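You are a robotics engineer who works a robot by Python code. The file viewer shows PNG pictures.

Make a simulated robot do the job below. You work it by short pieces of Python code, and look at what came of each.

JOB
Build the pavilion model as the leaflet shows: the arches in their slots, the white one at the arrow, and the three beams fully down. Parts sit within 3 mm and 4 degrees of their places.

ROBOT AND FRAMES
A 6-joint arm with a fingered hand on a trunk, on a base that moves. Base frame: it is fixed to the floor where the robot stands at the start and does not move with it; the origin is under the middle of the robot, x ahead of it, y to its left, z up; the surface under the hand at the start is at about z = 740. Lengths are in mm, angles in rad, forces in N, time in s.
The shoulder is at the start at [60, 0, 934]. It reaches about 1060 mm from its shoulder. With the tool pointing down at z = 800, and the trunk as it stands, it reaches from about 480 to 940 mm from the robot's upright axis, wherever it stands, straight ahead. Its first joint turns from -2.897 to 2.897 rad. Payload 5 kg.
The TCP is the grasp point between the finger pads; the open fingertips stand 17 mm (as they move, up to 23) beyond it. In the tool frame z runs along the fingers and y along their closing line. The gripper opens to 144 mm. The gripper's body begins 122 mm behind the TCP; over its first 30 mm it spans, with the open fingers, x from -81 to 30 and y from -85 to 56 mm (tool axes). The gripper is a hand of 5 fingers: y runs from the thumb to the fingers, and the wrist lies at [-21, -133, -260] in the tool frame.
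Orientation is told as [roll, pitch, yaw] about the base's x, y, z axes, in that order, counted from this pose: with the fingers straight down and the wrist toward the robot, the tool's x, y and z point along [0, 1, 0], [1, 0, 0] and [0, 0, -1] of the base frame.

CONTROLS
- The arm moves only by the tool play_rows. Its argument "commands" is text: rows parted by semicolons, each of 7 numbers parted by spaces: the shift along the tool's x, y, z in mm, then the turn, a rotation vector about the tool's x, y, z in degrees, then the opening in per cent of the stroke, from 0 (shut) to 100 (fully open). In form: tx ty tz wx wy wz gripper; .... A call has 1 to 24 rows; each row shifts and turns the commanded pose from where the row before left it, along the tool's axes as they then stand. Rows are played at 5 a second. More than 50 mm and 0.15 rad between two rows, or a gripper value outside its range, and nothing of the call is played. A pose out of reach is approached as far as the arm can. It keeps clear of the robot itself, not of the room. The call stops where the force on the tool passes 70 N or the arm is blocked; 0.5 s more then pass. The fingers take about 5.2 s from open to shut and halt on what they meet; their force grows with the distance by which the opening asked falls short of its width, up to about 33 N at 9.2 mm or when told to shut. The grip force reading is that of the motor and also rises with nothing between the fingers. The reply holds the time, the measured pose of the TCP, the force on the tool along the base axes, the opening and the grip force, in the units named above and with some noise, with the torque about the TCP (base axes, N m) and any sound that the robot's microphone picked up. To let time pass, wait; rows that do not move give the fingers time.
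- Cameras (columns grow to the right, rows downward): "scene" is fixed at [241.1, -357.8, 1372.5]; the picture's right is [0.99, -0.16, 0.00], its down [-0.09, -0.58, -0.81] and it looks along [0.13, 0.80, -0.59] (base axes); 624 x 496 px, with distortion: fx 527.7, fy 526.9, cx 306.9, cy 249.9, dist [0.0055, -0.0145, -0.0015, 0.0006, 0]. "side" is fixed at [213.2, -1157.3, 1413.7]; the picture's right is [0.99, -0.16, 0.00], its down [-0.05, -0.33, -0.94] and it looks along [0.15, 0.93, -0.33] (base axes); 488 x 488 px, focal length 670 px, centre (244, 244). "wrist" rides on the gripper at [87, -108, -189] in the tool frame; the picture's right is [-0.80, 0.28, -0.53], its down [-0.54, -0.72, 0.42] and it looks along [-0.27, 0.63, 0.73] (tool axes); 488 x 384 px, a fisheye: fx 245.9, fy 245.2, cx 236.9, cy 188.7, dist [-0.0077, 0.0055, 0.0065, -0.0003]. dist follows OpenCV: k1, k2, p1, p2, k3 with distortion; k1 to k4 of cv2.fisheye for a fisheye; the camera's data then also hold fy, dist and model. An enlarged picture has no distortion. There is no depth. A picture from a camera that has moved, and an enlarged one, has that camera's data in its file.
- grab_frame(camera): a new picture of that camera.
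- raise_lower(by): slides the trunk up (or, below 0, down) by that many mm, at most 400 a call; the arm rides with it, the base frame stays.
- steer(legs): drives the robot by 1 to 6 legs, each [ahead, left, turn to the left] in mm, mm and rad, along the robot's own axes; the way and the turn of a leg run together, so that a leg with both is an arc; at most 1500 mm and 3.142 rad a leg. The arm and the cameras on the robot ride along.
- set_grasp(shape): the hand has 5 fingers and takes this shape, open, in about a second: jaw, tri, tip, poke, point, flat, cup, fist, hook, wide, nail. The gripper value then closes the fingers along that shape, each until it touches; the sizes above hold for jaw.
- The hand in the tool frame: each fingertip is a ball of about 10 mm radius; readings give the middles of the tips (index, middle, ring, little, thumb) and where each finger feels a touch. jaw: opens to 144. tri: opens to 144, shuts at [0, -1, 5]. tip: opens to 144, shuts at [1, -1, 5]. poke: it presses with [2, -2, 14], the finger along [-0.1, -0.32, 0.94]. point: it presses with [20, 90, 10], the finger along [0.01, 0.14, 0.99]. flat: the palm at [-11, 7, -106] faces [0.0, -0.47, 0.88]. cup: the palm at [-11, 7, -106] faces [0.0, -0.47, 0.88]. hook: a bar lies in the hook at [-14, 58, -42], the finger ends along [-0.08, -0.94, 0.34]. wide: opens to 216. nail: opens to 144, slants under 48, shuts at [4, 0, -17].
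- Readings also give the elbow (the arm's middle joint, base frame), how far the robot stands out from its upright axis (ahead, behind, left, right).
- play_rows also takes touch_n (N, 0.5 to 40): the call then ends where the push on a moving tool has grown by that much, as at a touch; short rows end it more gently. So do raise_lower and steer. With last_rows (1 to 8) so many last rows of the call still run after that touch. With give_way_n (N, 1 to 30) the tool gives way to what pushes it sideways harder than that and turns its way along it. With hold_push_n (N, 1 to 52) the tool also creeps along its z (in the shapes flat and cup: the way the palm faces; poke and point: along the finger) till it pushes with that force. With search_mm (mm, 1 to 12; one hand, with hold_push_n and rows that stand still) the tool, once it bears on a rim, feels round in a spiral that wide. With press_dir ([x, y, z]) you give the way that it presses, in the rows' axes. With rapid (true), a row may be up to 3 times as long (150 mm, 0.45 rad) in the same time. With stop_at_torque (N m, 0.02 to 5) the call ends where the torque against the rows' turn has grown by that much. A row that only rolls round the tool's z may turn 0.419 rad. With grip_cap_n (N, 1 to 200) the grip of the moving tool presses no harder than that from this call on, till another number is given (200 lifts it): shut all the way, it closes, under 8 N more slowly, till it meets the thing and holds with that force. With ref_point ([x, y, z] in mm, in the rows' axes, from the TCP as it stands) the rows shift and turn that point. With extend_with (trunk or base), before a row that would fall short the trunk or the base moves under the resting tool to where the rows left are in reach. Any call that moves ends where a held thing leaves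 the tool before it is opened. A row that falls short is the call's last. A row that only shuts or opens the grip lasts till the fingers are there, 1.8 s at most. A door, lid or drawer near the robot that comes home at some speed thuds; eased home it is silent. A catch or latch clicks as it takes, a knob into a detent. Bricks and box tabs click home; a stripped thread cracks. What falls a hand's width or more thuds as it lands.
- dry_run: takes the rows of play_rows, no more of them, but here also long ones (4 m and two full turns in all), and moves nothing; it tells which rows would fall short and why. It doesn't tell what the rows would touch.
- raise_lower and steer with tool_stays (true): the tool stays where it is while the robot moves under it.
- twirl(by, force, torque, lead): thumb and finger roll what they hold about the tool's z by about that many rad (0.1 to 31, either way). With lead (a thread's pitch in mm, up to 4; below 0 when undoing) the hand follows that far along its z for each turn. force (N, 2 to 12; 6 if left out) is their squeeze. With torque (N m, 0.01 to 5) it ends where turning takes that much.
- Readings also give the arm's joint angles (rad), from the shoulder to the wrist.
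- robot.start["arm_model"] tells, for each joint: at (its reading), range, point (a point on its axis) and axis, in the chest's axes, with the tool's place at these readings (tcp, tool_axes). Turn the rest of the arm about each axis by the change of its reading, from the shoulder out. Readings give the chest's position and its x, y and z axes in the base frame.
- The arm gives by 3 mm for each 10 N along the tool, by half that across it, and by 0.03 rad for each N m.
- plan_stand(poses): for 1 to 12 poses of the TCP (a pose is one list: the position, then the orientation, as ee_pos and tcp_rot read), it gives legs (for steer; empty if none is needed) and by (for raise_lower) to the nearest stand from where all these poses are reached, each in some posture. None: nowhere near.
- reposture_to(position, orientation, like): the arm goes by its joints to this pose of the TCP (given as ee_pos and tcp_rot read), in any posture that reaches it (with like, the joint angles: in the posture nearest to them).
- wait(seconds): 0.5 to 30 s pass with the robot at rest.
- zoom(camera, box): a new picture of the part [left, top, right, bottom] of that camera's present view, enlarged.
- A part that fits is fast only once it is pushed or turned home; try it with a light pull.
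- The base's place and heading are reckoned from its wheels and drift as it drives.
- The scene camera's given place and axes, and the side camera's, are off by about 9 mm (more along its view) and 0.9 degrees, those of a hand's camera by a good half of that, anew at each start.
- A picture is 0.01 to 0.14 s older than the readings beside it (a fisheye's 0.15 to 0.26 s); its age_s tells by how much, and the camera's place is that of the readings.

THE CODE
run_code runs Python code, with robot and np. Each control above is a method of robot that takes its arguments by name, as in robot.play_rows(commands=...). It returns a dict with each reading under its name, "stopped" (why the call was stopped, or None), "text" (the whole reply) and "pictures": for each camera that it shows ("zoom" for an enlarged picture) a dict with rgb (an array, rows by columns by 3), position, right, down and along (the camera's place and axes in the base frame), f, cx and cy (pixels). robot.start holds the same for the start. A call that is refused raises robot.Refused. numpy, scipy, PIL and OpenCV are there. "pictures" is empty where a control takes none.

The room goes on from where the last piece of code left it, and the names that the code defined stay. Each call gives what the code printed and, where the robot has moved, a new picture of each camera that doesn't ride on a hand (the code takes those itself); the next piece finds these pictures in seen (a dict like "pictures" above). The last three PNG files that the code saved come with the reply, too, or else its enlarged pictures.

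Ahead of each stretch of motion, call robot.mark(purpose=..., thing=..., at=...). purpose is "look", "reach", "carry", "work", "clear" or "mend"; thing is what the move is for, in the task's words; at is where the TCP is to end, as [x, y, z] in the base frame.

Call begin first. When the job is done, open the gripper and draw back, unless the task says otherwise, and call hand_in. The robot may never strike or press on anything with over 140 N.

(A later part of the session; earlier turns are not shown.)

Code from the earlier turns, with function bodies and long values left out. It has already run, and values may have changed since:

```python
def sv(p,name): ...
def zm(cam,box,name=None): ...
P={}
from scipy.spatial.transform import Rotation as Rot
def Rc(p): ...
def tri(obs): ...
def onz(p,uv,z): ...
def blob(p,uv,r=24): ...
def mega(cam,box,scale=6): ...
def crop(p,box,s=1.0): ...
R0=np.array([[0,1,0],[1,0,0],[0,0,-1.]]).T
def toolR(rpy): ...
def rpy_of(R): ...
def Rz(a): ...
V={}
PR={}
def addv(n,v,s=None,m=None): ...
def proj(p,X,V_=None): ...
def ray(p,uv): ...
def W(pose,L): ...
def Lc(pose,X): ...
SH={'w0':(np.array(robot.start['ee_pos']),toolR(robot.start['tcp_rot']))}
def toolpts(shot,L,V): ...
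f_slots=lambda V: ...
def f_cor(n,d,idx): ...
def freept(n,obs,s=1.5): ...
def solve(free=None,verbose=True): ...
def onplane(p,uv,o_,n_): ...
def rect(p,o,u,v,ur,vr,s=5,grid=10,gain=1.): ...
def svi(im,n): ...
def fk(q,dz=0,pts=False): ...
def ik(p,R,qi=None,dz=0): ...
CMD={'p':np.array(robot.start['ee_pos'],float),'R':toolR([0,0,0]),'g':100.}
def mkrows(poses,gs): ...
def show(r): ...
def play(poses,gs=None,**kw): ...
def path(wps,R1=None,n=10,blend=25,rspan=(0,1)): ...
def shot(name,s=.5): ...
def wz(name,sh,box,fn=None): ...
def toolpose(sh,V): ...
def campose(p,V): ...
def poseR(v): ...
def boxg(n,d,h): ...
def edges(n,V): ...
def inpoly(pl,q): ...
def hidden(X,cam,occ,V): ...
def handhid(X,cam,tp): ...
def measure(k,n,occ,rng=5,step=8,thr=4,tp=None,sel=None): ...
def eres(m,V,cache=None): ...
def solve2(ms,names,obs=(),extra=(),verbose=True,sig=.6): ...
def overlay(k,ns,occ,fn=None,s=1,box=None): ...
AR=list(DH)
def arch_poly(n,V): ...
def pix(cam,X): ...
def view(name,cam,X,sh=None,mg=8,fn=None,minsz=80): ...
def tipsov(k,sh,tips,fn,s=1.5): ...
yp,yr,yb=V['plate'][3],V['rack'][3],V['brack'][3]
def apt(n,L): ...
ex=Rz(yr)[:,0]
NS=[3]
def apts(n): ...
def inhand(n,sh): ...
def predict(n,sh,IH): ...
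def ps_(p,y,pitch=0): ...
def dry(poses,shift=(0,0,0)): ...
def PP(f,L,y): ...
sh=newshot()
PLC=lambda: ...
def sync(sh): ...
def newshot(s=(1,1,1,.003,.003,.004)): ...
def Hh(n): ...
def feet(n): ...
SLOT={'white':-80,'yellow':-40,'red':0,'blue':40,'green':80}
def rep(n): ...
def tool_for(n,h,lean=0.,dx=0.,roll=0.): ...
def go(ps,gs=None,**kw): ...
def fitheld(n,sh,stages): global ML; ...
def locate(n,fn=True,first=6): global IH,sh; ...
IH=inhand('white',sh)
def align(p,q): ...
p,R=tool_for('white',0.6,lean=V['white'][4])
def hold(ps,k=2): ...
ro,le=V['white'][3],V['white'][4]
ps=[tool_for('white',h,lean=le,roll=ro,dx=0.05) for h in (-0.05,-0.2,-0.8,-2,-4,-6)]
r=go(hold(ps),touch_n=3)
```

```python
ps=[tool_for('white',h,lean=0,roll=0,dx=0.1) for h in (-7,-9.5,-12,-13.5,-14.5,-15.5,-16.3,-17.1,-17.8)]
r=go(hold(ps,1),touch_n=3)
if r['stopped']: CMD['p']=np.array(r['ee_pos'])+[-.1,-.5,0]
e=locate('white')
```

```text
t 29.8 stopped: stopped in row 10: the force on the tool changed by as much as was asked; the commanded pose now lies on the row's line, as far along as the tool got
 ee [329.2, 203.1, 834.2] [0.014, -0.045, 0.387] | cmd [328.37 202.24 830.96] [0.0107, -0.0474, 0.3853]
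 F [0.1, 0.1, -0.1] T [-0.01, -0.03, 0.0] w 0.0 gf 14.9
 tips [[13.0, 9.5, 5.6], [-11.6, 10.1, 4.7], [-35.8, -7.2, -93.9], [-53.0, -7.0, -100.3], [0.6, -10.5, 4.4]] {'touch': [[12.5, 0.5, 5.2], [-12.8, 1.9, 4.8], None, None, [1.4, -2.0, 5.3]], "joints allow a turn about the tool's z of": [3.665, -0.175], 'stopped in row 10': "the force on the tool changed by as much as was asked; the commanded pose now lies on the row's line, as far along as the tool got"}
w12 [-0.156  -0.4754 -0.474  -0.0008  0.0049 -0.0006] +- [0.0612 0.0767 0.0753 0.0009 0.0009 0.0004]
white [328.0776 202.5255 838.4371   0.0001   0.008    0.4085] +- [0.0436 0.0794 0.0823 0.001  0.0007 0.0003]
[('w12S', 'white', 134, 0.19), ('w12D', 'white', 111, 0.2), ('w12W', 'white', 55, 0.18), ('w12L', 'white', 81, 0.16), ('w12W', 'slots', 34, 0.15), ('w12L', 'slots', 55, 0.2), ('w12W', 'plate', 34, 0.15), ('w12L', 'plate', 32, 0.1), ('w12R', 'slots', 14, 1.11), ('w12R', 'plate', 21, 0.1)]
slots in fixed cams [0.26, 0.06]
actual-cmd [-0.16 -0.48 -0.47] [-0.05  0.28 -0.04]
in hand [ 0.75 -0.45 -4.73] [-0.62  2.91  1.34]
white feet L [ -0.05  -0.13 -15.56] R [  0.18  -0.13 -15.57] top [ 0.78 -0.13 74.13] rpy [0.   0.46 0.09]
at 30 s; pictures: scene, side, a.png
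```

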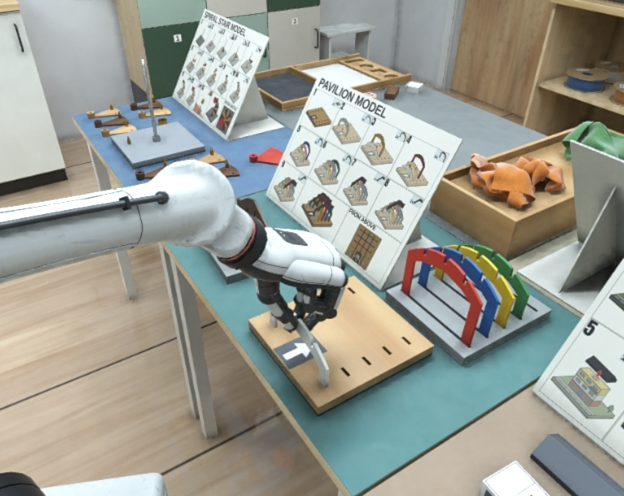

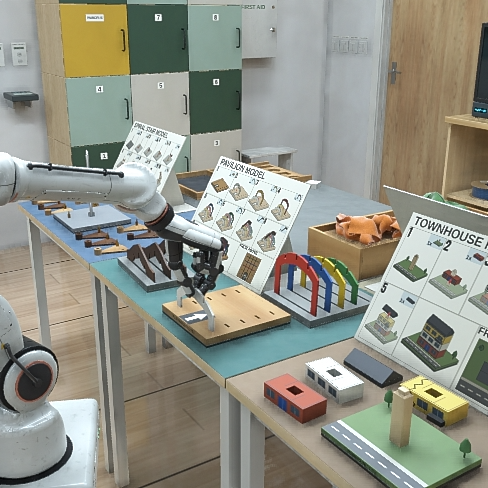

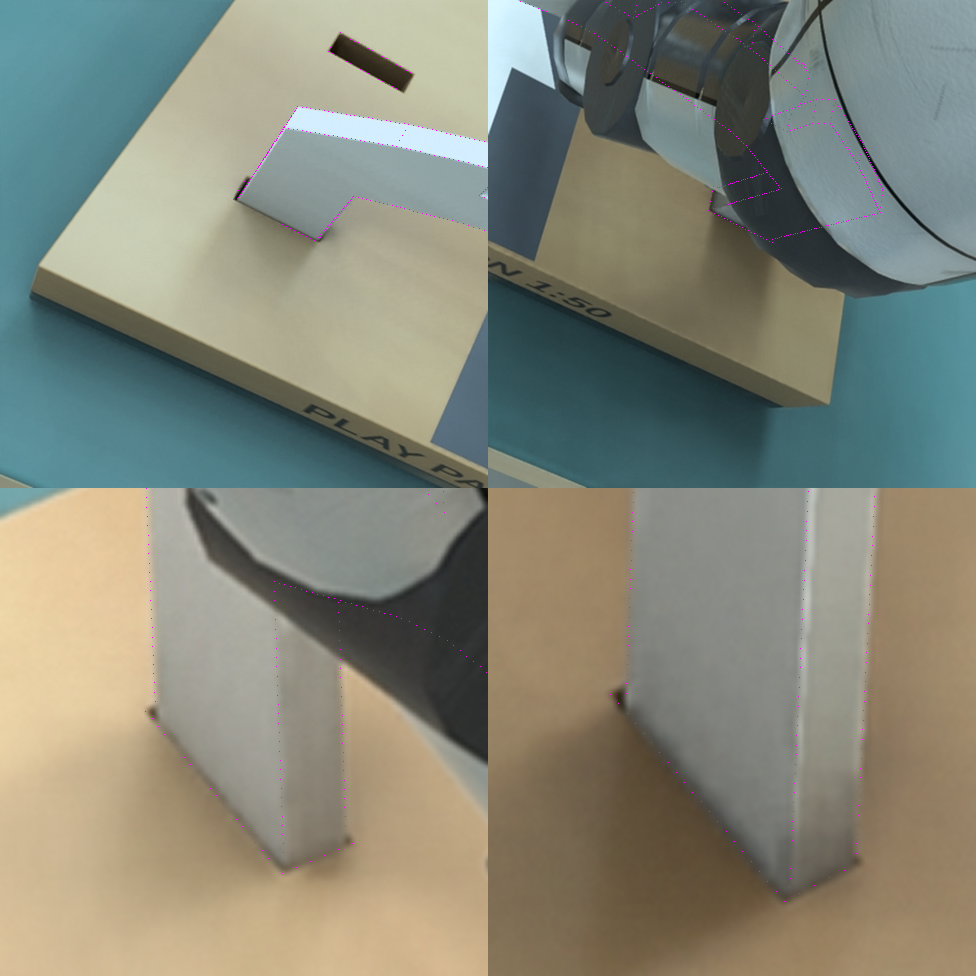

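```python
def look_rack(ns,first=6):
    global sh
    sh=newshot((2,2,2,.005,.005,.008));X=np.concatenate([apts(n) for n in ns]);occ=AR+['rack']
    view(sh+'S','scene',X,sh);view(sh+'D','side',X,sh);view(sh+'W','wrist',X,sh)
    for rng,sg in [(first,2),(4,.8),(2.5,.5)]: solve2([measure(sh+c,n,occ,rng=rng,step=10) for c in 'SD' for n in ns],list(ns),verbose=False,sig=sg)
    for rng,sg in [(8,3),(5,1.5),(3,.6)]: solve2([measure(sh+'W',n,occ,rng=rng,step=10) for n in list(ns)+['rack']],[sh],verbose=False,sig=sg)
    M=[measure(sh+c,n,occ,rng=2.5,step=10) for c in 'SDW' for n in list(ns)+['rack']];solve2(M,[sh]+list(ns),verbose=False,sig=.5)
    print([(m['k'],m['n'],len(m['I']),round(float(np.median(abs(eres(m,V)))),2)) for m in M if m])
    for n in ns: print(n,Lc(V['rack'],V[n][:3]),np.degrees(V[n][3:]-[0,0,V['rack'][3]]))
    sync(sh);print('tcp in rack',Lc(V['rack'],CMD['p']));sv(P[sh+'S'],'a.png');overlay(sh+'W',list(ns)+['rack'],occ,'b.png',1.5)
robot.mark(purpose='clear',thing='white arch',at=(CMD['p']+[0,0,30]).tolist())
r=go([(CMD['p'],CMD['R'])],10)
g=apt('yellow',[0,0,-3]);ov=g+[0,0,32]
robot.mark(purpose='reach',thing='yellow arch',at=g.tolist())
p0=CMD['p'].copy();a=np.r_[p0[:2],925];b=np.r_[ov[:2],930]
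r=go(hold(path([a,b,ov],toolR([0,0,yr]),n=20,blend=50,rspan=(.1,.9)),1),10)
look_rack(['blue','yellow','green'])
```

```text
t 31.3 stopped: None
 ee [329.3, 203.1, 834.3] [0.013, -0.048, 0.385] | cmd [328.94 202.12 833.73] [0.0118, -0.0426, 0.3846]
 F [-0.4, 0.6, 0.4] T [0.0, 0.02, 0.0] w 14.8 gf 0.0
 tips [[12.6, 17.0, 5.8], [-13.0, 18.0, 6.0], [-34.2, -8.6, -83.1], [-52.6, -11.6, -89.4], [-0.3, -18.1, 3.4]] {'mean force': [0.07, -0.1, 0.14], "joints allow a turn about the tool's z of": [3.665, -0.175]}
t 36.5 stopped: None
 ee [645.3, 282.3, 889.5] [0.004, 0.001, 0.394] | cmd [644.73 281.12 888.49] [0.0, 0.0, 0.3943]
 F [0.0, 0.0, 0.2] T [-0.02, -0.02, -0.04] w 14.8 gf 0.1
 tips [[12.6, 17.0, 5.8], [-13.0, 18.0, 6.0], [-34.6, -10.1, -79.2], [-50.9, -12.1, -88.3], [-0.3, -18.1, 3.4]] {"joints allow a turn about the tool's z of": [1.047, -0.873]}
[('w13S', 'blue', 209, 0.22), ('w13S', 'yellow', 166, 0.15), ('w13S', 'green', 117, 0.12), ('w13S', 'rack', 88, 0.19), ('w13D', 'blue', 140, 0.17), ('w13D', 'yellow', 111, 0.15), ('w13D', 'green', 83, 0.13), ('w13D', 'rack', 74, 0.07), ('w13W', 'blue', 100, 0.1), ('w13W', 'yellow', 59, 0.14), ('w13W', 'green', 34, 0.1), ('w13W', 'rack', 78, 0.04)]
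blue [[-35.58  -0.01 111.09]] [ 0.03  2.   -0.02]
yellow [[ 3.56 -0.01 99.17]] [ 0.01  1.77 -0.02]
green [[43.22  0.04 87.15]] [-0.05  1.75 -0.04]
actual-cmd [ 0.05 -1.23 -0.42] [0.05 0.15 0.01]
tcp in rack [[  2.99  -1.23 127.78]]
at 36 s; pictures: scene, side, a.png, b.png
```

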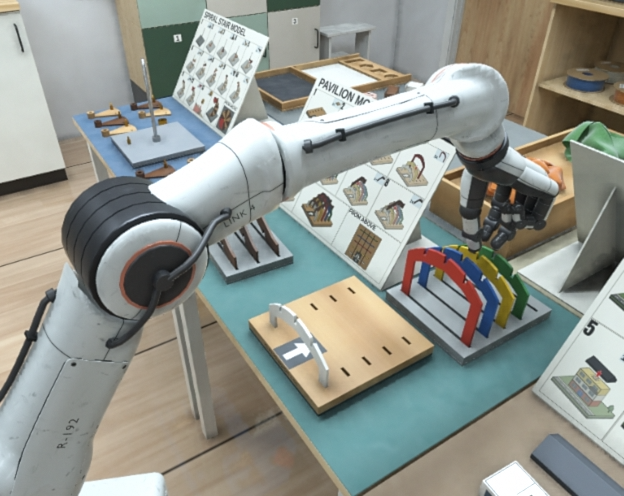

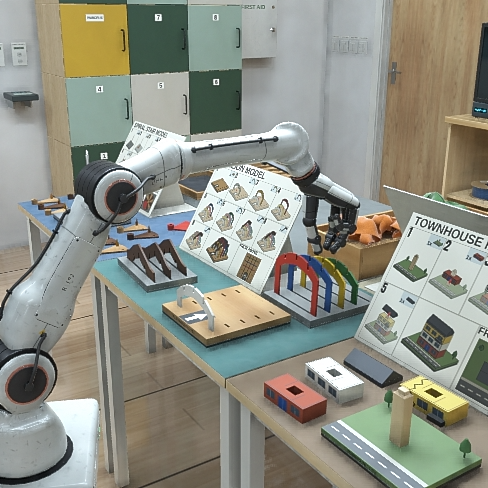

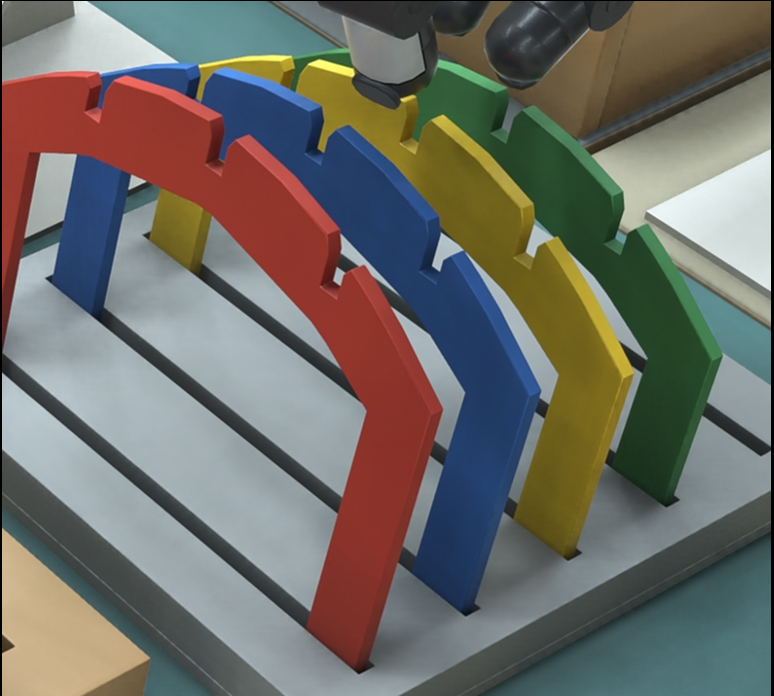

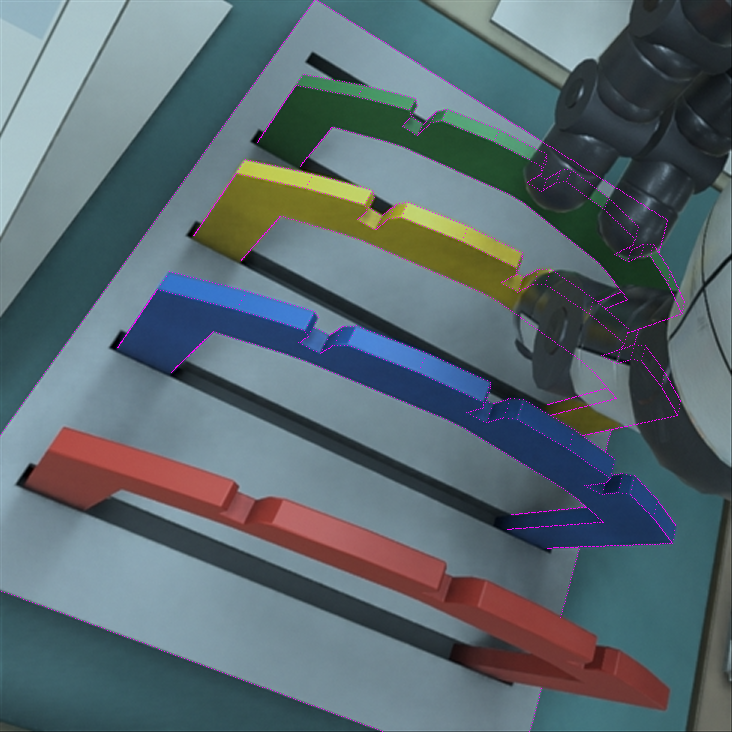

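```python
def look_plate(ns,fn='c.png',extra=[]):
    X=np.concatenate([apts(n) for n in list(ns)+extra]);k='L%d'%NS[0];NS[0]+=1;occ=AR+['plate']+extra;tp=(CMD['p'],CMD['R'])
    view(k+'S','scene',X);view(k+'D','side',X)
    for n in ns: PR[n]=(V[n].copy(),np.array([5,5,5,.1,.1,.1]))
    for rng,sg in [(10,3),(7,2),(4,.8),(2.5,.5)]:
        M=[measure(k+c,n,occ,rng=rng,step=10,tp=tp) for c in 'SD' for n in ns];solve2(M,list(ns),verbose=False,sig=sg)
    print([(m['k'],m['n'],len(m['I']),round(float(np.median(abs(eres(m,V)))),2)) for m in M+[measure(k+'S','plate',occ,rng=4,tp=tp)] if m])
    for n in ns: rep(n)
    overlay(k+'S',list(ns)+['plate'],occ,fn,1.3);return k
look_plate(['white'])
def grasp(n,dz=-3.3,off=1.2):
    global IH
    g=apt(n,[0,0,dz]);robot.mark(purpose='reach',thing=n+' arch',at=g.tolist())
    r=go(path([g+off*ex+[0,0,20],g+off*ex],toolR([0,0,yr-.005]),n=8,blend=8),10,touch_n=4)
    if r['stopped']: raise RuntimeError('touch')
    r=go(hold(path([g],n=2),3),0,grip_cap_n=15)
    IH=(CMD['R'].T@(V[n][:3]+[0,0,.8]-CMD['p']),IH[1])
grasp('yellow')
look_rack(['blue','yellow','green'])
```

```text
[('L14S', 'white', 175, 0.26), ('L14D', 'white', 109, 0.23), ('L14S', 'plate', 121, 0.1)]
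white feet L [  0.02  -0.3  -15.56] R [  0.1   -0.3  -15.63] top [-0.06 -0.34 74.1 ] rpy [ 0.03 -0.07  0.03]
t 38.5 stopped: None
 ee [644.1, 284.4, 855.8] [-0.002, -0.004, 0.386] | cmd [645.85 281.66 856.17] [0.0, 0.0, 0.3893]
 F [0.6, 0.0, 0.1] T [-0.03, 0.01, 0.02] w 14.8 gf 0.1
 tips [[12.6, 17.0, 5.8], [-13.0, 18.0, 6.0], [-34.6, -10.1, -79.2], [-50.9, -12.1, -88.3], [-0.3, -18.1, 3.4]] {"joints allow a turn about the tool's z of": [1.222, -1.047]}
t 40.7 stopped: None
 ee [645.0, 284.5, 855.9] [-0.002, -0.004, 0.386] | cmd [644.74 281.2  856.17] [0.0, 0.0, 0.3893]
 F [-0.4, -0.2, 0.2] T [0.05, 0.01, -0.01] w 1.7 gf 14.8
 tips [[11.7, 8.9, 6.4], [-13.1, 8.9, 4.5], [-35.5, -7.8, -92.0], [-51.6, -8.0, -99.5], [0.3, -12.6, 3.6]] {'mean force': [0.18, 0.06, -0.09], 'touch': [[12.5, 0.5, 6.3], [-13.4, 0.4, 5.6], None, None, [0.9, -3.1, 3.5]], "joints allow a turn about the tool's z of": [1.222, -1.047]}
[('w15S', 'blue', 116, 1.08), ('w15S', 'yellow', 155, 0.16), ('w15S', 'green', 94, 0.09), ('w15S', 'rack', 88, 0.2), ('w15D', 'blue', 85, 0.96), ('w15D', 'yellow', 101, 0.17), ('w15D', 'green', 67, 0.1), ('w15D', 'rack', 73, 0.08), ('w15W', 'blue', 49, 0.93), ('w15W', 'yellow', 54, 0.12), ('w15W', 'green', 38, 0.07), ('w15W', 'rack', 73, 0.04)]
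blue [[-37.22   0.71 111.01]] [-0.52  2.28  0.34]
yellow [[  2.27  -0.23 100.03]] [-0.46  1.2  -0.23]
green [[43.05 -0.01 87.32]] [0.02 1.61 0.01]
actual-cmd [-0.2   0.49  0.36] [-0.08 -0.21 -0.17]
tcp in rack [[ 3.47  0.53 96.23]]
at 41 s; pictures: scene, side, c.png, a.png, b.png
```

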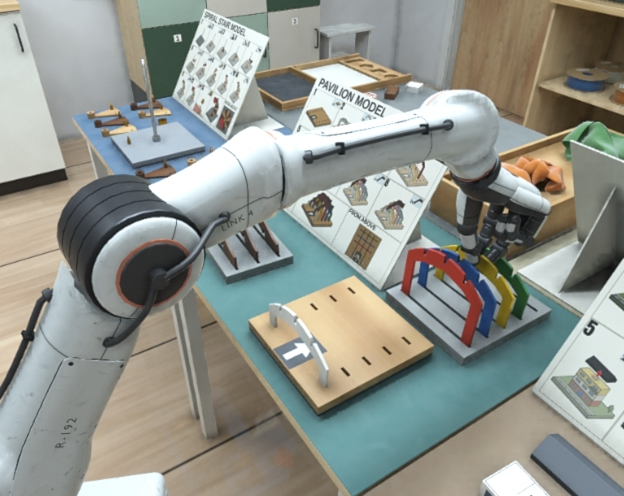

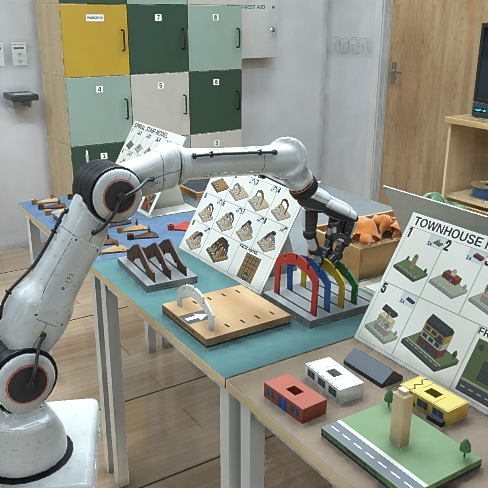

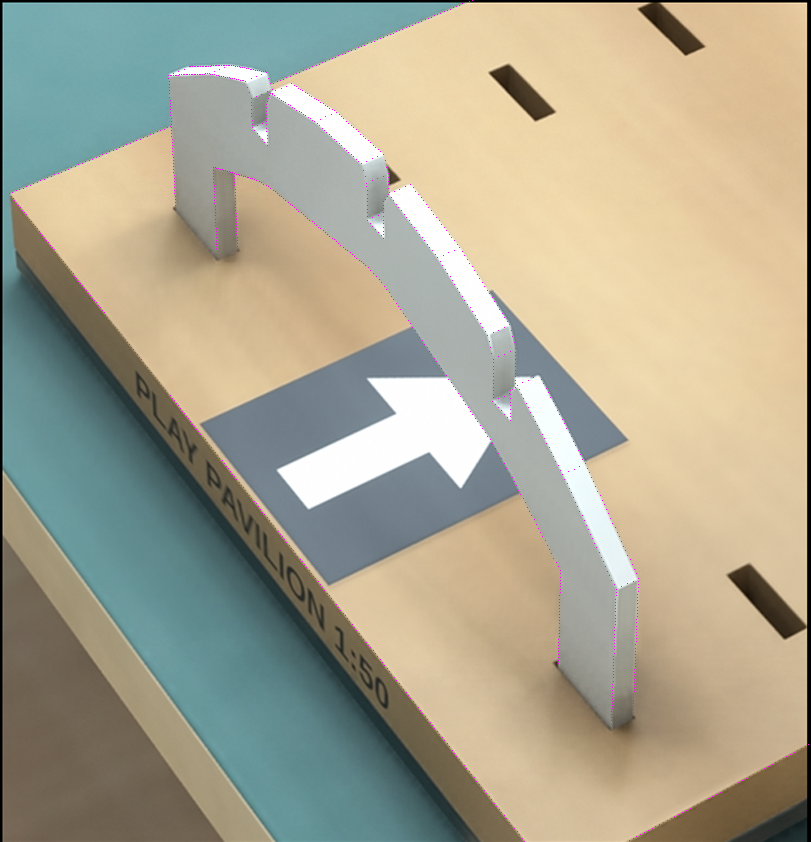

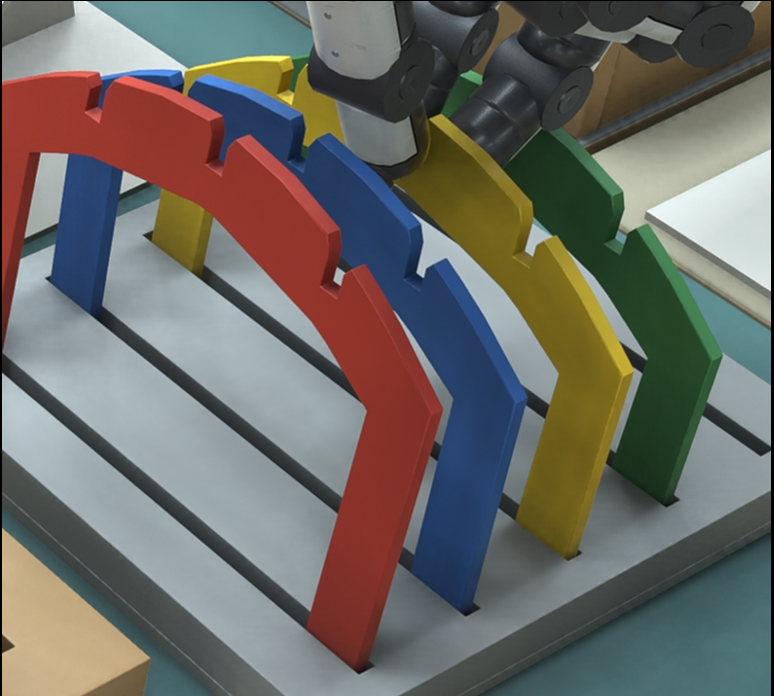

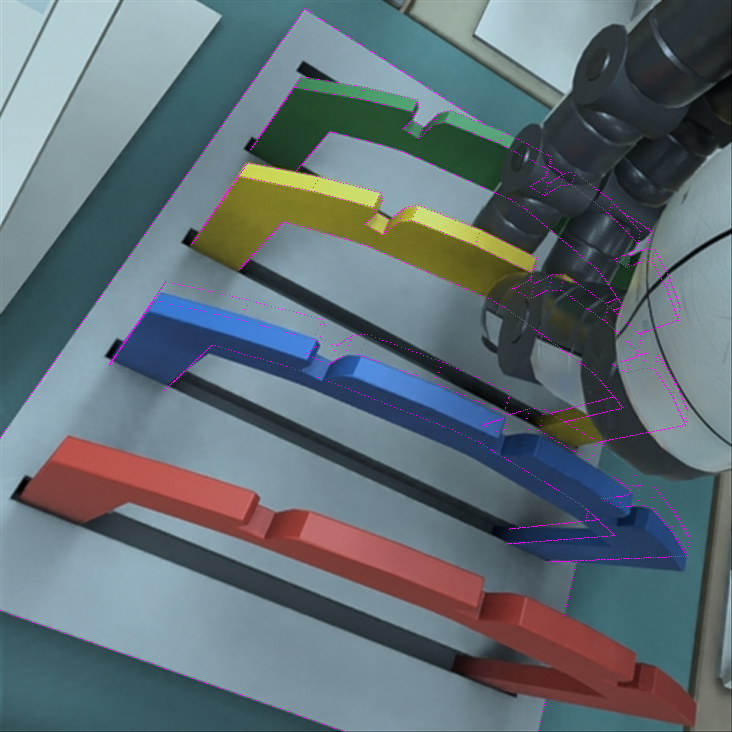

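```python
V['blue']=np.r_[W(V['rack'],[-40.2,0,111.2])[0],0,0,yr];PR['blue']=(V['blue'].copy(),PR['blue'][1])
IH=(inhand('yellow',sh)[0],R0.T@Rot.from_euler('xyz',[-.3,4,.5],degrees=True).as_matrix())
def carry(n,lift,h=10,via=None,nrows=22):
    robot.mark(purpose='carry',thing=n+' arch',at=tool_for(n,-15.6)[0].tolist())
    p0=CMD['p'].copy();r=go(path([p0+0.4*ex+[0,0,18]],n=4),touch_n=6)
    if r['stopped']: raise RuntimeError('touch')
    p,R=tool_for(n,h);up=p0+[0,0,lift];ov=W(V['rack'],via)[0];ov[2]=up[2]
    return go(hold(path([up,ov,np.r_[p[:2],min(p[2]+40,max(up[2],p[2]+15))],p],R,n=nrows,blend=38,rspan=(.2,.9))))
r=carry('yellow',154,via=[-125,3,0])
view('tS','scene',np.r_[W(V['plate'],[[-40,90,0],[-40,-90,0],[-40,90,120],[-40,-90,120]])],fn='b.png')
e=locate('yellow',first=15)
```

```text
t 42.0 stopped: None
 ee [644.2, 282.6, 875.3] [-0.002, -0.004, 0.386] | cmd [644.91 281.84 874.52] [-0.0027, -0.0029, 0.3862]
 F [0.0, 0.1, -0.3] T [-0.01, -0.01, -0.04] w 1.7 gf 15.1
 tips [[11.7, 8.9, 6.4], [-13.1, 8.9, 4.5], [-35.4, -7.0, -92.7], [-51.7, -8.4, -100.0], [0.3, -12.6, 3.6]] {'touch': [[12.4, 1.1, 5.3], [-12.7, 1.4, 4.6], None, None, [1.1, -3.8, 3.5]], "joints allow a turn about the tool's z of": [1.047, -1.047]}
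t 47.5 stopped: None
 ee [365.7, 220.2, 883.4] [0.007, -0.067, 0.402] | cmd [365.06 219.46 884.3 ] [0.0059, -0.0698, 0.3978]
 F [-0.4, 0.5, 0.5] T [0.01, 0.01, 0.0] w 1.7 gf 14.8
 tips [[11.7, 8.9, 6.4], [-13.1, 8.9, 4.5], [-35.4, -7.0, -92.7], [-51.7, -8.4, -100.0], [0.3, -12.6, 3.6]] {'mean force': [0.35, 0.11, -0.21], 'touch': [[12.3, 0.7, 3.8], [-12.8, 1.3, 4.7], None, None, [0.7, -3.8, 3.9]], "joints allow a turn about the tool's z of": [2.443, -2.094]}
w16 [-0.6908 -0.4825  0.3356 -0.0023  0.0041  0.0012] +- [0.0556 0.0936 0.0775 0.0007 0.0004 0.0003]
yellow [363.6667 218.0521 888.2542  -0.0106  -0.0024   0.3903] +- [0.0276 0.0848 0.0722 0.0006 0.0004 0.0002]
[('w16S', 'yellow', 245, 0.22), ('w16D', 'yellow', 153, 0.2), ('w16W', 'yellow', 52, 0.11), ('w16L', 'yellow', 77, 0.26), ('w16W', 'slots', 27, 0.22), ('w16L', 'slots', 45, 0.12), ('w16W', 'plate', 39, 0.18), ('w16L', 'plate', 18, 0.06), ('w16R', 'yellow', 14, 0.25), ('w16R', 'slots', 25, 0.05), ('w16R', 'plate', 9, 0.22)]
slots in fixed cams [0.15, 0.1]
actual-cmd [-0.69 -0.48  0.34] [-0.13  0.23  0.07]
in hand [-0.56 -0.77 -3.68] [-0.95  3.59 -0.52]
yellow feet L [ 1.08 -1.19  9.48] R [-1.36 -1.16 11.03] top [ -0.39   0.04 123.94] rpy [-0.61 -0.14 -0.96]
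at 48 s; pictures: scene, side, b.png, a.png
```

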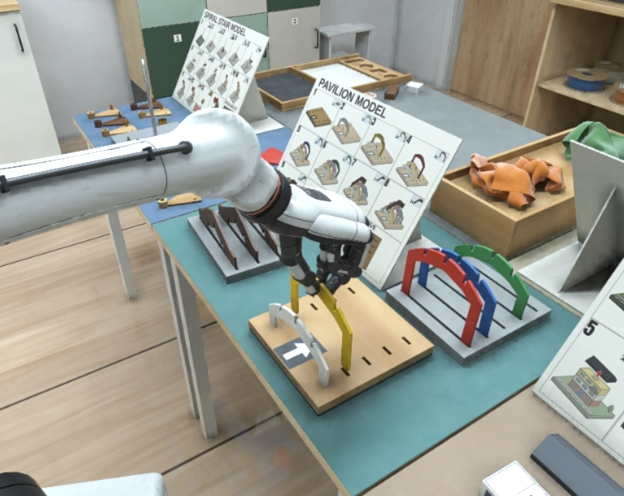

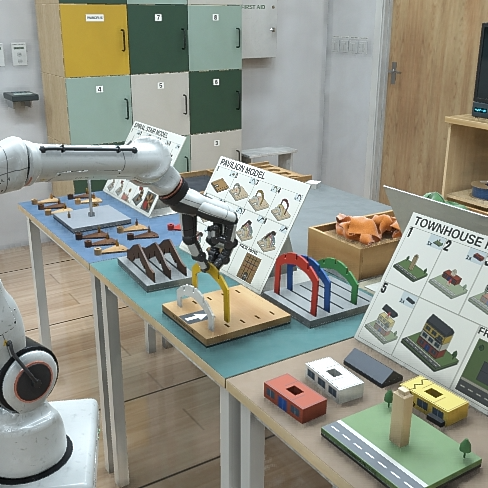

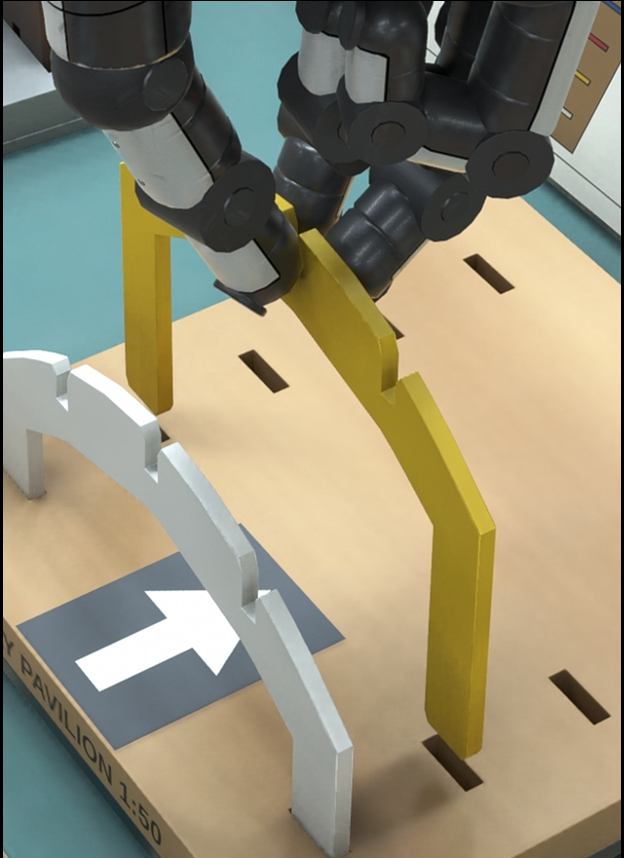

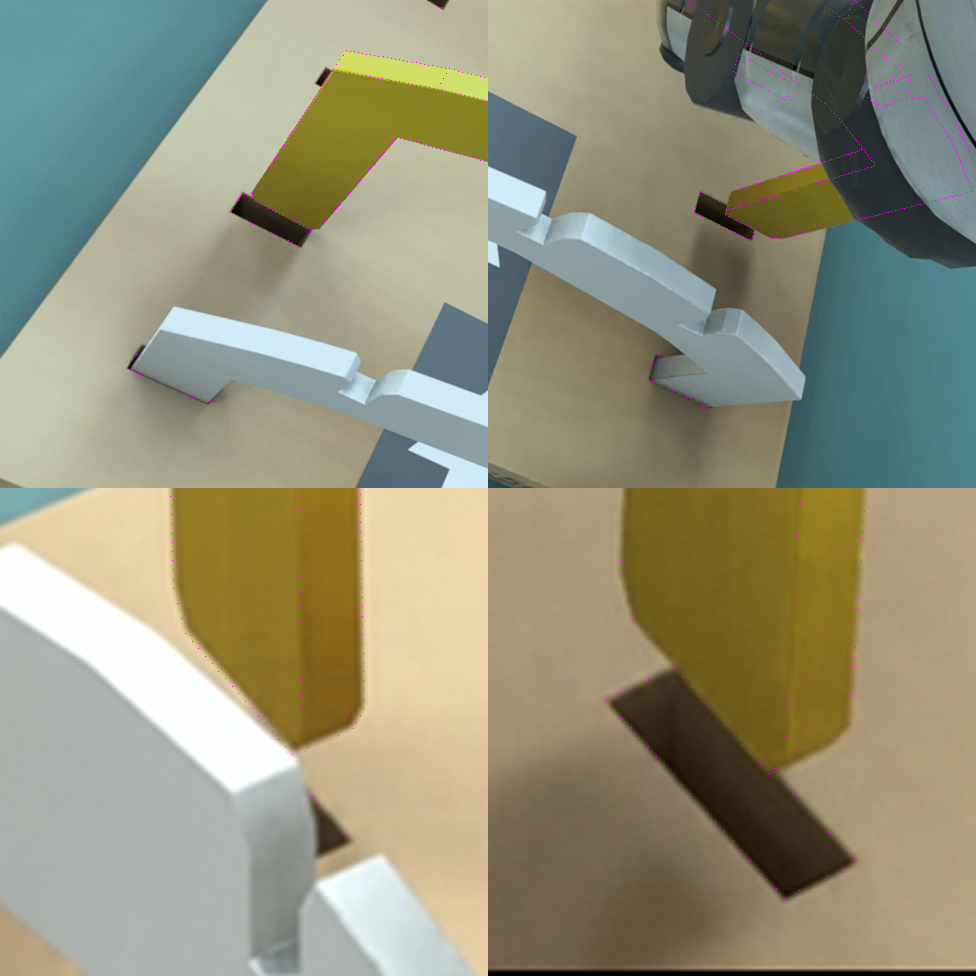

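```python
p,R=tool_for('yellow',1.3)
r=go(hold(path([p],R,n=4,rspan=(0,.6))))
e=locate('yellow')
```

```text
t 48.8 stopped: None
 ee [366.1, 220.5, 874.9] [0.018, -0.064, 0.416] | cmd [364.7  219.14 875.69] [0.016, -0.0628, 0.4151]
 F [-0.6, 0.3, -0.3] T [0.01, -0.02, -0.01] w 0.9 gf 15.3
 tips [[11.7, 8.9, 6.4], [-11.9, 8.6, 4.8], [-35.4, -7.0, -92.7], [-51.7, -8.4, -100.0], [0.3, -12.6, 3.6]] {'mean force': [0.03, 0.37, -0.44], 'touch': [[12.0, 1.2, 5.6], [-11.2, 1.8, 4.6], None, None, [1.0, -5.1, 4.2]], "joints allow a turn about the tool's z of": [2.443, -2.094]}
w17 [ 2.1402  0.5523 -0.2528  0.001   0.0079 -0.001 ] +- [0.0768 0.1327 0.0937 0.001  0.0007 0.0004]
yellow [363.4526 220.1038 880.9761  -0.039    0.0164   0.3946] +- [0.0459 0.1241 0.0962 0.0012 0.0007 0.0003]
[('w17S', 'yellow', 114, 0.53), ('w17D', 'yellow', 81, 0.35), ('w17W', 'yellow', 49, 0.68), ('w17L', 'yellow', 54, 0.47), ('w17W', 'slots', 23, 0.34), ('w17L', 'slots', 26, 0.16), ('w17W', 'plate', 40, 0.2), ('w17L', 'plate', 17, 0.05), ('w17R', 'yellow', 9, 0.07), ('w17R', 'slots', 9, 0.43), ('w17R', 'plate', 7, 0.21)]
slots in fixed cams [0.12, 0.07]
actual-cmd [ 2.14  0.55 -0.25] [ 0.06  0.45 -0.05]
in hand [ 1.85 -2.62 -5.66] [-3.45  4.13 -1.19]
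yellow feet L [-0.84 -2.47  0.23] R [-2.55 -2.34  5.92] top [  0.23   2.01 116.66] rpy [-2.24  0.94 -0.71]
at 49 s; pictures: scene, side, a.png
```

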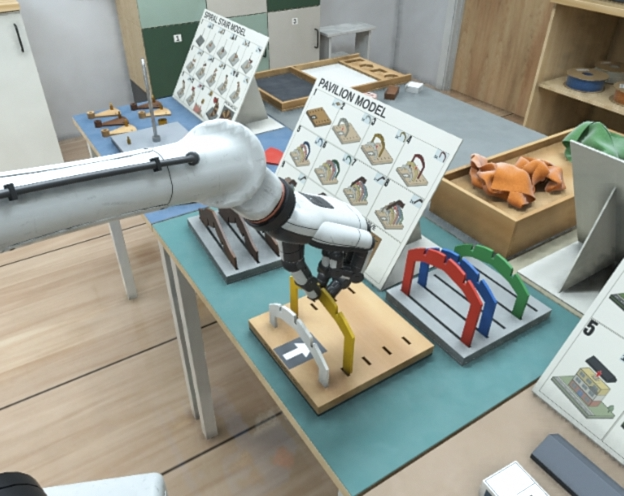

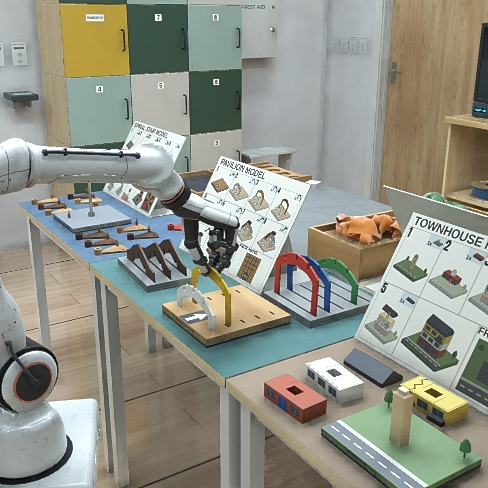

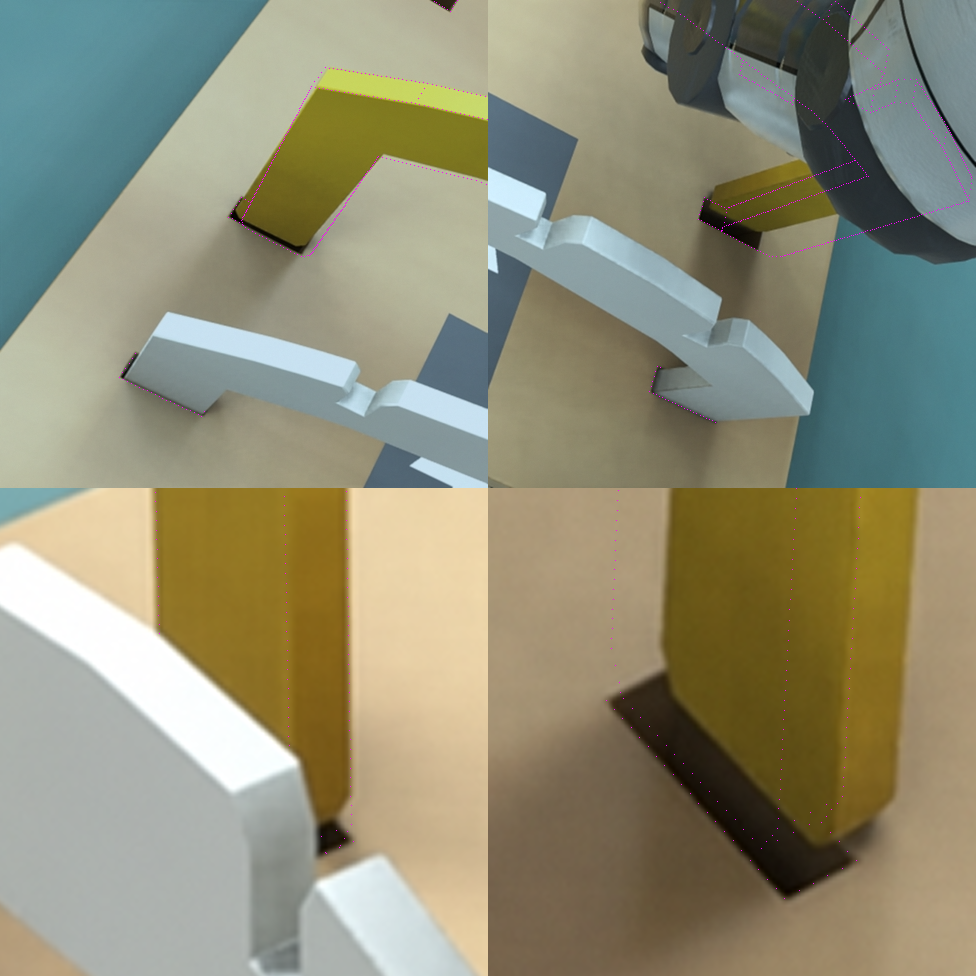

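```python
def score(ms): return sum(np.sum(np.exp(-.5*(eres(m,V)/.5)**2)) for m in ms if m)
def multistart(n,keys,occ,starts,stages=((7,2.5),(4,1),(2.5,.6)),**kw):
    v0=V[n].copy();best=(-1,None)
    for d in starts:
        V[n]=v0+np.array(d,float);PR[n]=(V[n].copy(),np.array([3,3,3,.05,.05,.05]))
        for rng,sg in stages:
            M=[measure(k,n,occ,rng=rng,step=12,**kw) for k in keys];solve2(M,[n],verbose=False,sig=sg)
        s=score(M)
        if s>best[0]: best=(s,V[n].copy())
    V[n]=best[1];PR[n]=(V[n].copy(),np.array([5,5,5,.1,.1,.1]))
ST=[[0,0,0,0,a,b] for a in (0,-.022,.022) for b in (0,-.025,.025)]
def locate(n,fn=True,starts=ST):
    global IH,sh
    sh=newshot();predict(n,sh,IH);f=feet(n);s=W(V['plate'],[[SLOT[n],73,0],[SLOT[n],-73,0]]);occ=AR+['plate']
    view(sh+'S','scene',np.r_[apts(n),s],sh);view(sh+'D','side',np.r_[apts(n),s],sh);view(sh+'W','wrist',np.r_[apts(n),W(V['plate'],[[min(SLOT[n]+90,110),105,0],[max(SLOT[n]-50,-110),105,0],[max(SLOT[n]-50,-110),-105,0]])],sh)
    view(sh+'L','wrist',[f[0],s[0]],sh,mg=20);view(sh+'R','wrist',[f[1],s[1]],sh,mg=20)
    multistart(n,[sh+'S',sh+'D'],occ,starts)
    for rng,sg in ((5,2),(3,.6)): solve2([measure(sh+'W','slots',occ,rng=rng,step=3),measure(sh+'W','plate',occ,rng=rng,step=30)]+[measure(sh+'W',m,occ,rng=rng,step=15) for m in AR if SLOT[m]<SLOT[n]],[sh],verbose=False,sig=sg)
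    fitheld(n,sh,[(5,1.5),(4,.6),(2.5,.5)])
    print('plate in fixed cams',[round(float(np.median(abs(eres(measure(sh+c,'slots',occ,rng=3),V)))),2) for c in 'SD'])
    sync(sh);IH=inhand(n,sh);print('in hand',IH[0],np.degrees(Rot.from_matrix(R0@IH[1]).as_euler('xyz')));e=rep(n)
    if fn:
        def cr(k,X):
            c=proj(P[k],X)[0].astype(int);return overlay(k,[n,'slots'],occ,None,4,[*(c-61),*(c+61)])
        svi(np.vstack([np.hstack([overlay(sh+c,[n,'slots'],occ) for c in 'LR']),np.hstack([cr(sh+'S',s[0]+[0,0,4]),cr(sh+'S',s[1]+[0,0,4])])]),'a.png')
    return e
CMD['p'],CMD['R']=SH[sh][0].copy(),SH[sh][1].copy()
IH=(np.array([-.56,-.77,-3.68]),R0.T@Rot.from_euler('xyz',[-.95,3.3,.5],degrees=True).as_matrix())
e=locate('yellow')
```

```text
w18 [ 1.49    0.5949 -0.523   0.0014  0.0007 -0.0009] +- [0.0517 0.0848 0.075  0.0007 0.0004 0.0003]
yellow [365.4487 218.7629 878.5027   0.0007  -0.004    0.4267] +- [0.0278 0.0786 0.0673 0.0006 0.0004 0.0002]
[('w18S', 'yellow', 235, 0.18), ('w18D', 'yellow', 151, 0.17), ('w18W', 'yellow', 58, 0.08), ('w18L', 'yellow', 98, 0.27), ('w18W', 'slots', 29, 0.18), ('w18L', 'slots', 41, 0.07), ('w18W', 'plate', 40, 0.16), ('w18L', 'plate', 17, 0.14), ('w18R', 'yellow', 13, 0.15), ('w18R', 'slots', 21, 0.07), ('w18R', 'plate', 7, 0.07)]
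plate in fixed cams [0.12, 0.06]
actual-cmd [ 1.49  0.59 -0.52] [ 0.08  0.04 -0.05]
in hand [-0.54 -0.86 -3.4 ] [-0.92  3.38  0.67]
yellow feet L [0.54 0.06 0.55] R [3.42 0.09 0.45] top [  1.53  -0.01 114.19] rpy [ 0.04 -0.23  1.13]
at 49 s; pictures: a.png
```

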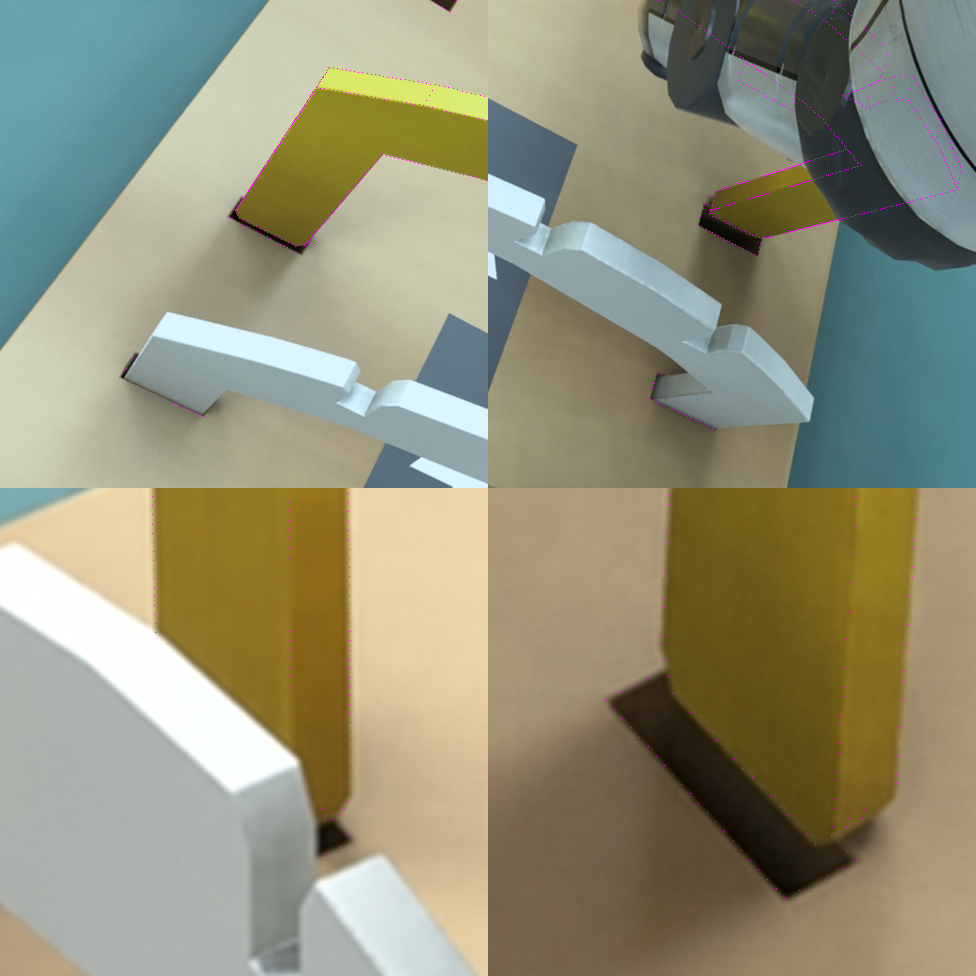

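```python
p,R=tool_for('yellow',0.7,lean=V['yellow'][4])
r=go(hold(path([p],R,n=2)))
e=locate('yellow')
```

```text
t 49.7 stopped: None
 ee [365.6, 219.6, 875.2] [0.021, -0.067, 0.402] | cmd [364.39 218.95 875.37] [0.0168, -0.0627, 0.3944]
 F [0.3, -0.7, 0.5] T [-0.03, 0.0, 0.02] w 0.8 gf 15.1
 tips [[11.7, 8.9, 6.4], [-11.9, 8.6, 4.8], [-35.4, -7.0, -92.7], [-51.7, -8.4, -100.0], [0.3, -12.6, 3.6]] {'mean force': [0.06, -0.11, 0.09], 'touch': [[11.6, 0.9, 5.0], [-12.3, 2.6, 4.8], None, None, [0.5, -4.1, 3.7]], "joints allow a turn about the tool's z of": [2.443, -2.094]}
w19 [ 0.3397  0.6819  0.5785  0.0038 -0.0025  0.0044] +- [0.0526 0.0864 0.0774 0.0007 0.0004 0.0003]
yellow [363.8972 218.5944 879.3024   0.01    -0.0183   0.4183] +- [0.0284 0.0832 0.0718 0.0006 0.0004 0.0002]
[('w19S', 'yellow', 228, 0.17), ('w19D', 'yellow', 150, 0.18), ('w19W', 'yellow', 56, 0.11), ('w19L', 'yellow', 100, 0.24), ('w19W', 'slots', 29, 0.16), ('w19L', 'slots', 39, 0.08), ('w19W', 'plate', 40, 0.21), ('w19L', 'plate', 18, 0.14), ('w19R', 'yellow', 13, 0.12), ('w19R', 'slots', 20, 0.03), ('w19R', 'plate', 5, 0.02)]
plate in fixed cams [0.12, 0.07]
actual-cmd [0.34 0.68 0.58] [ 0.22 -0.14  0.25]
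in hand [-0.57 -0.94 -3.44] [-0.46  2.78  1.07]
yellow feet L [1.27 1.6  2.05] R [2.95 1.62 0.59] top [  0.04   0.44 114.99] rpy [ 0.57 -1.05  0.65]
at 50 s; pictures: scene, side, a.png
```

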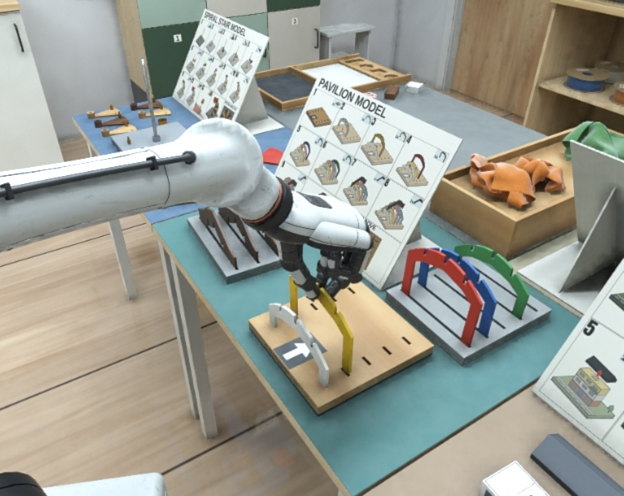

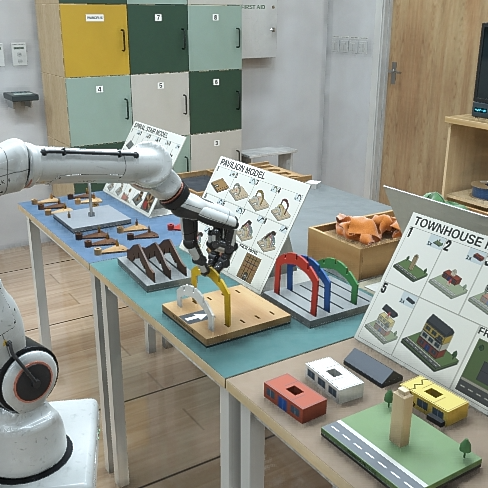

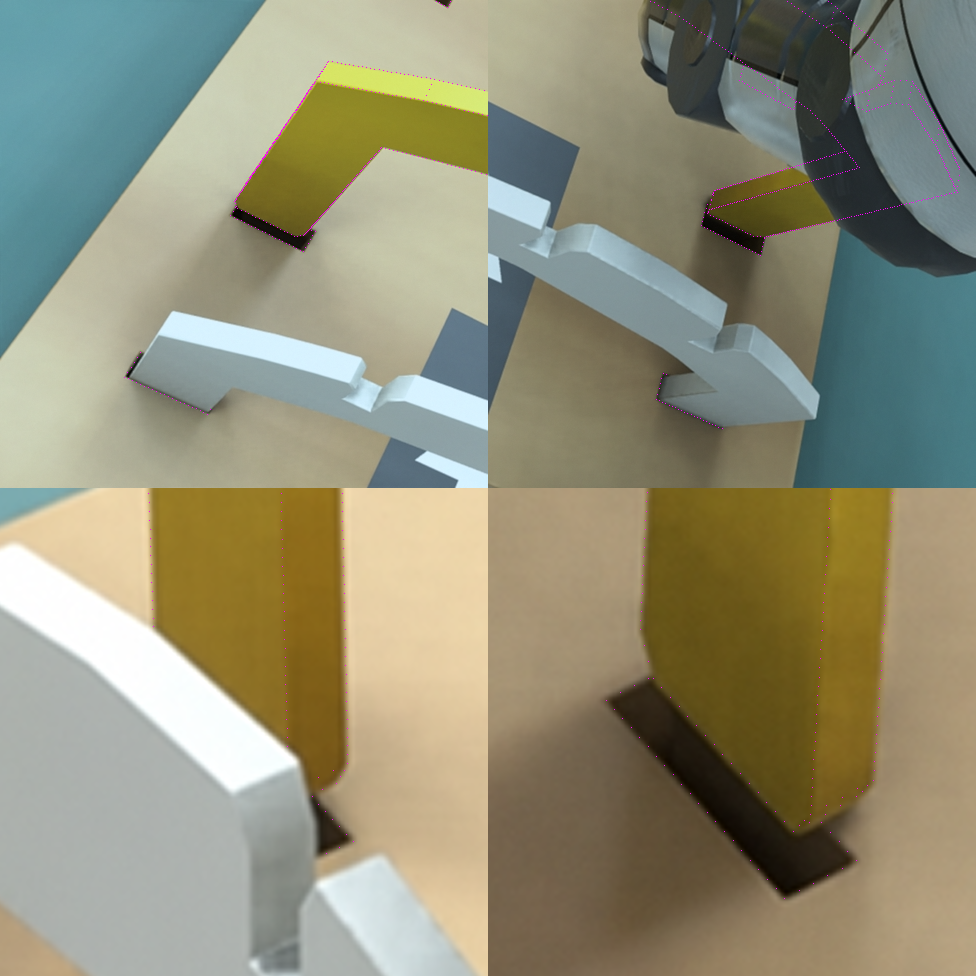

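```python
p=CMD['p']+[0,0,1.5]
r=go(hold([(p,CMD['R'])],2))
e=locate('yellow')
```

```text
t 50.4 stopped: None
 ee [365.1, 219.9, 876.5] [0.021, -0.067, 0.402] | cmd [364.73 219.63 877.45] [0.0194, -0.0664, 0.3987]
 F [0.3, -1.3, -0.2] T [0.0, 0.03, -0.02] w 0.8 gf 14.9
 tips [[11.7, 8.9, 6.4], [-11.9, 8.6, 4.8], [-35.4, -7.0, -92.7], [-51.7, -8.4, -100.0], [0.3, -12.6, 3.6]] {'mean force': [-0.44, 0.0, -0.23], 'touch': [[11.9, 1.5, 5.0], [-11.5, 2.2, 5.3], None, None, [1.7, -4.4, 3.7]], "joints allow a turn about the tool's z of": [2.443, -2.094]}
w20 [-0.0185 -0.1975 -0.1633  0.0003  0.0016  0.0009] +- [0.0526 0.0891 0.0795 0.0007 0.0004 0.0003]
yellow [363.9408 218.4029 880.5773   0.0219  -0.0091   0.4187] +- [0.028  0.0831 0.0701 0.0006 0.0004 0.0002]
[('w20S', 'yellow', 231, 0.15), ('w20D', 'yellow', 152, 0.17), ('w20W', 'yellow', 61, 0.17), ('w20L', 'yellow', 101, 0.22), ('w20W', 'slots', 29, 0.18), ('w20L', 'slots', 39, 0.13), ('w20W', 'plate', 39, 0.25), ('w20L', 'plate', 18, 0.14), ('w20R', 'yellow', 13, 0.08), ('w20R', 'slots', 20, 0.13), ('w20R', 'plate', 6, 0.07)]
plate in fixed cams [0.11, 0.11]
actual-cmd [-0.02 -0.2  -0.16] [0.02 0.09 0.05]
in hand [-0.59 -0.89 -3.37] [0.16 3.23 1.04]
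yellow feet L [0.13 2.73 4.2 ] R [1.87 2.77 1.01] top [  0.     0.25 116.27] rpy [ 1.25 -0.52  0.67]
at 50 s; pictures: scene, side, a.png
```

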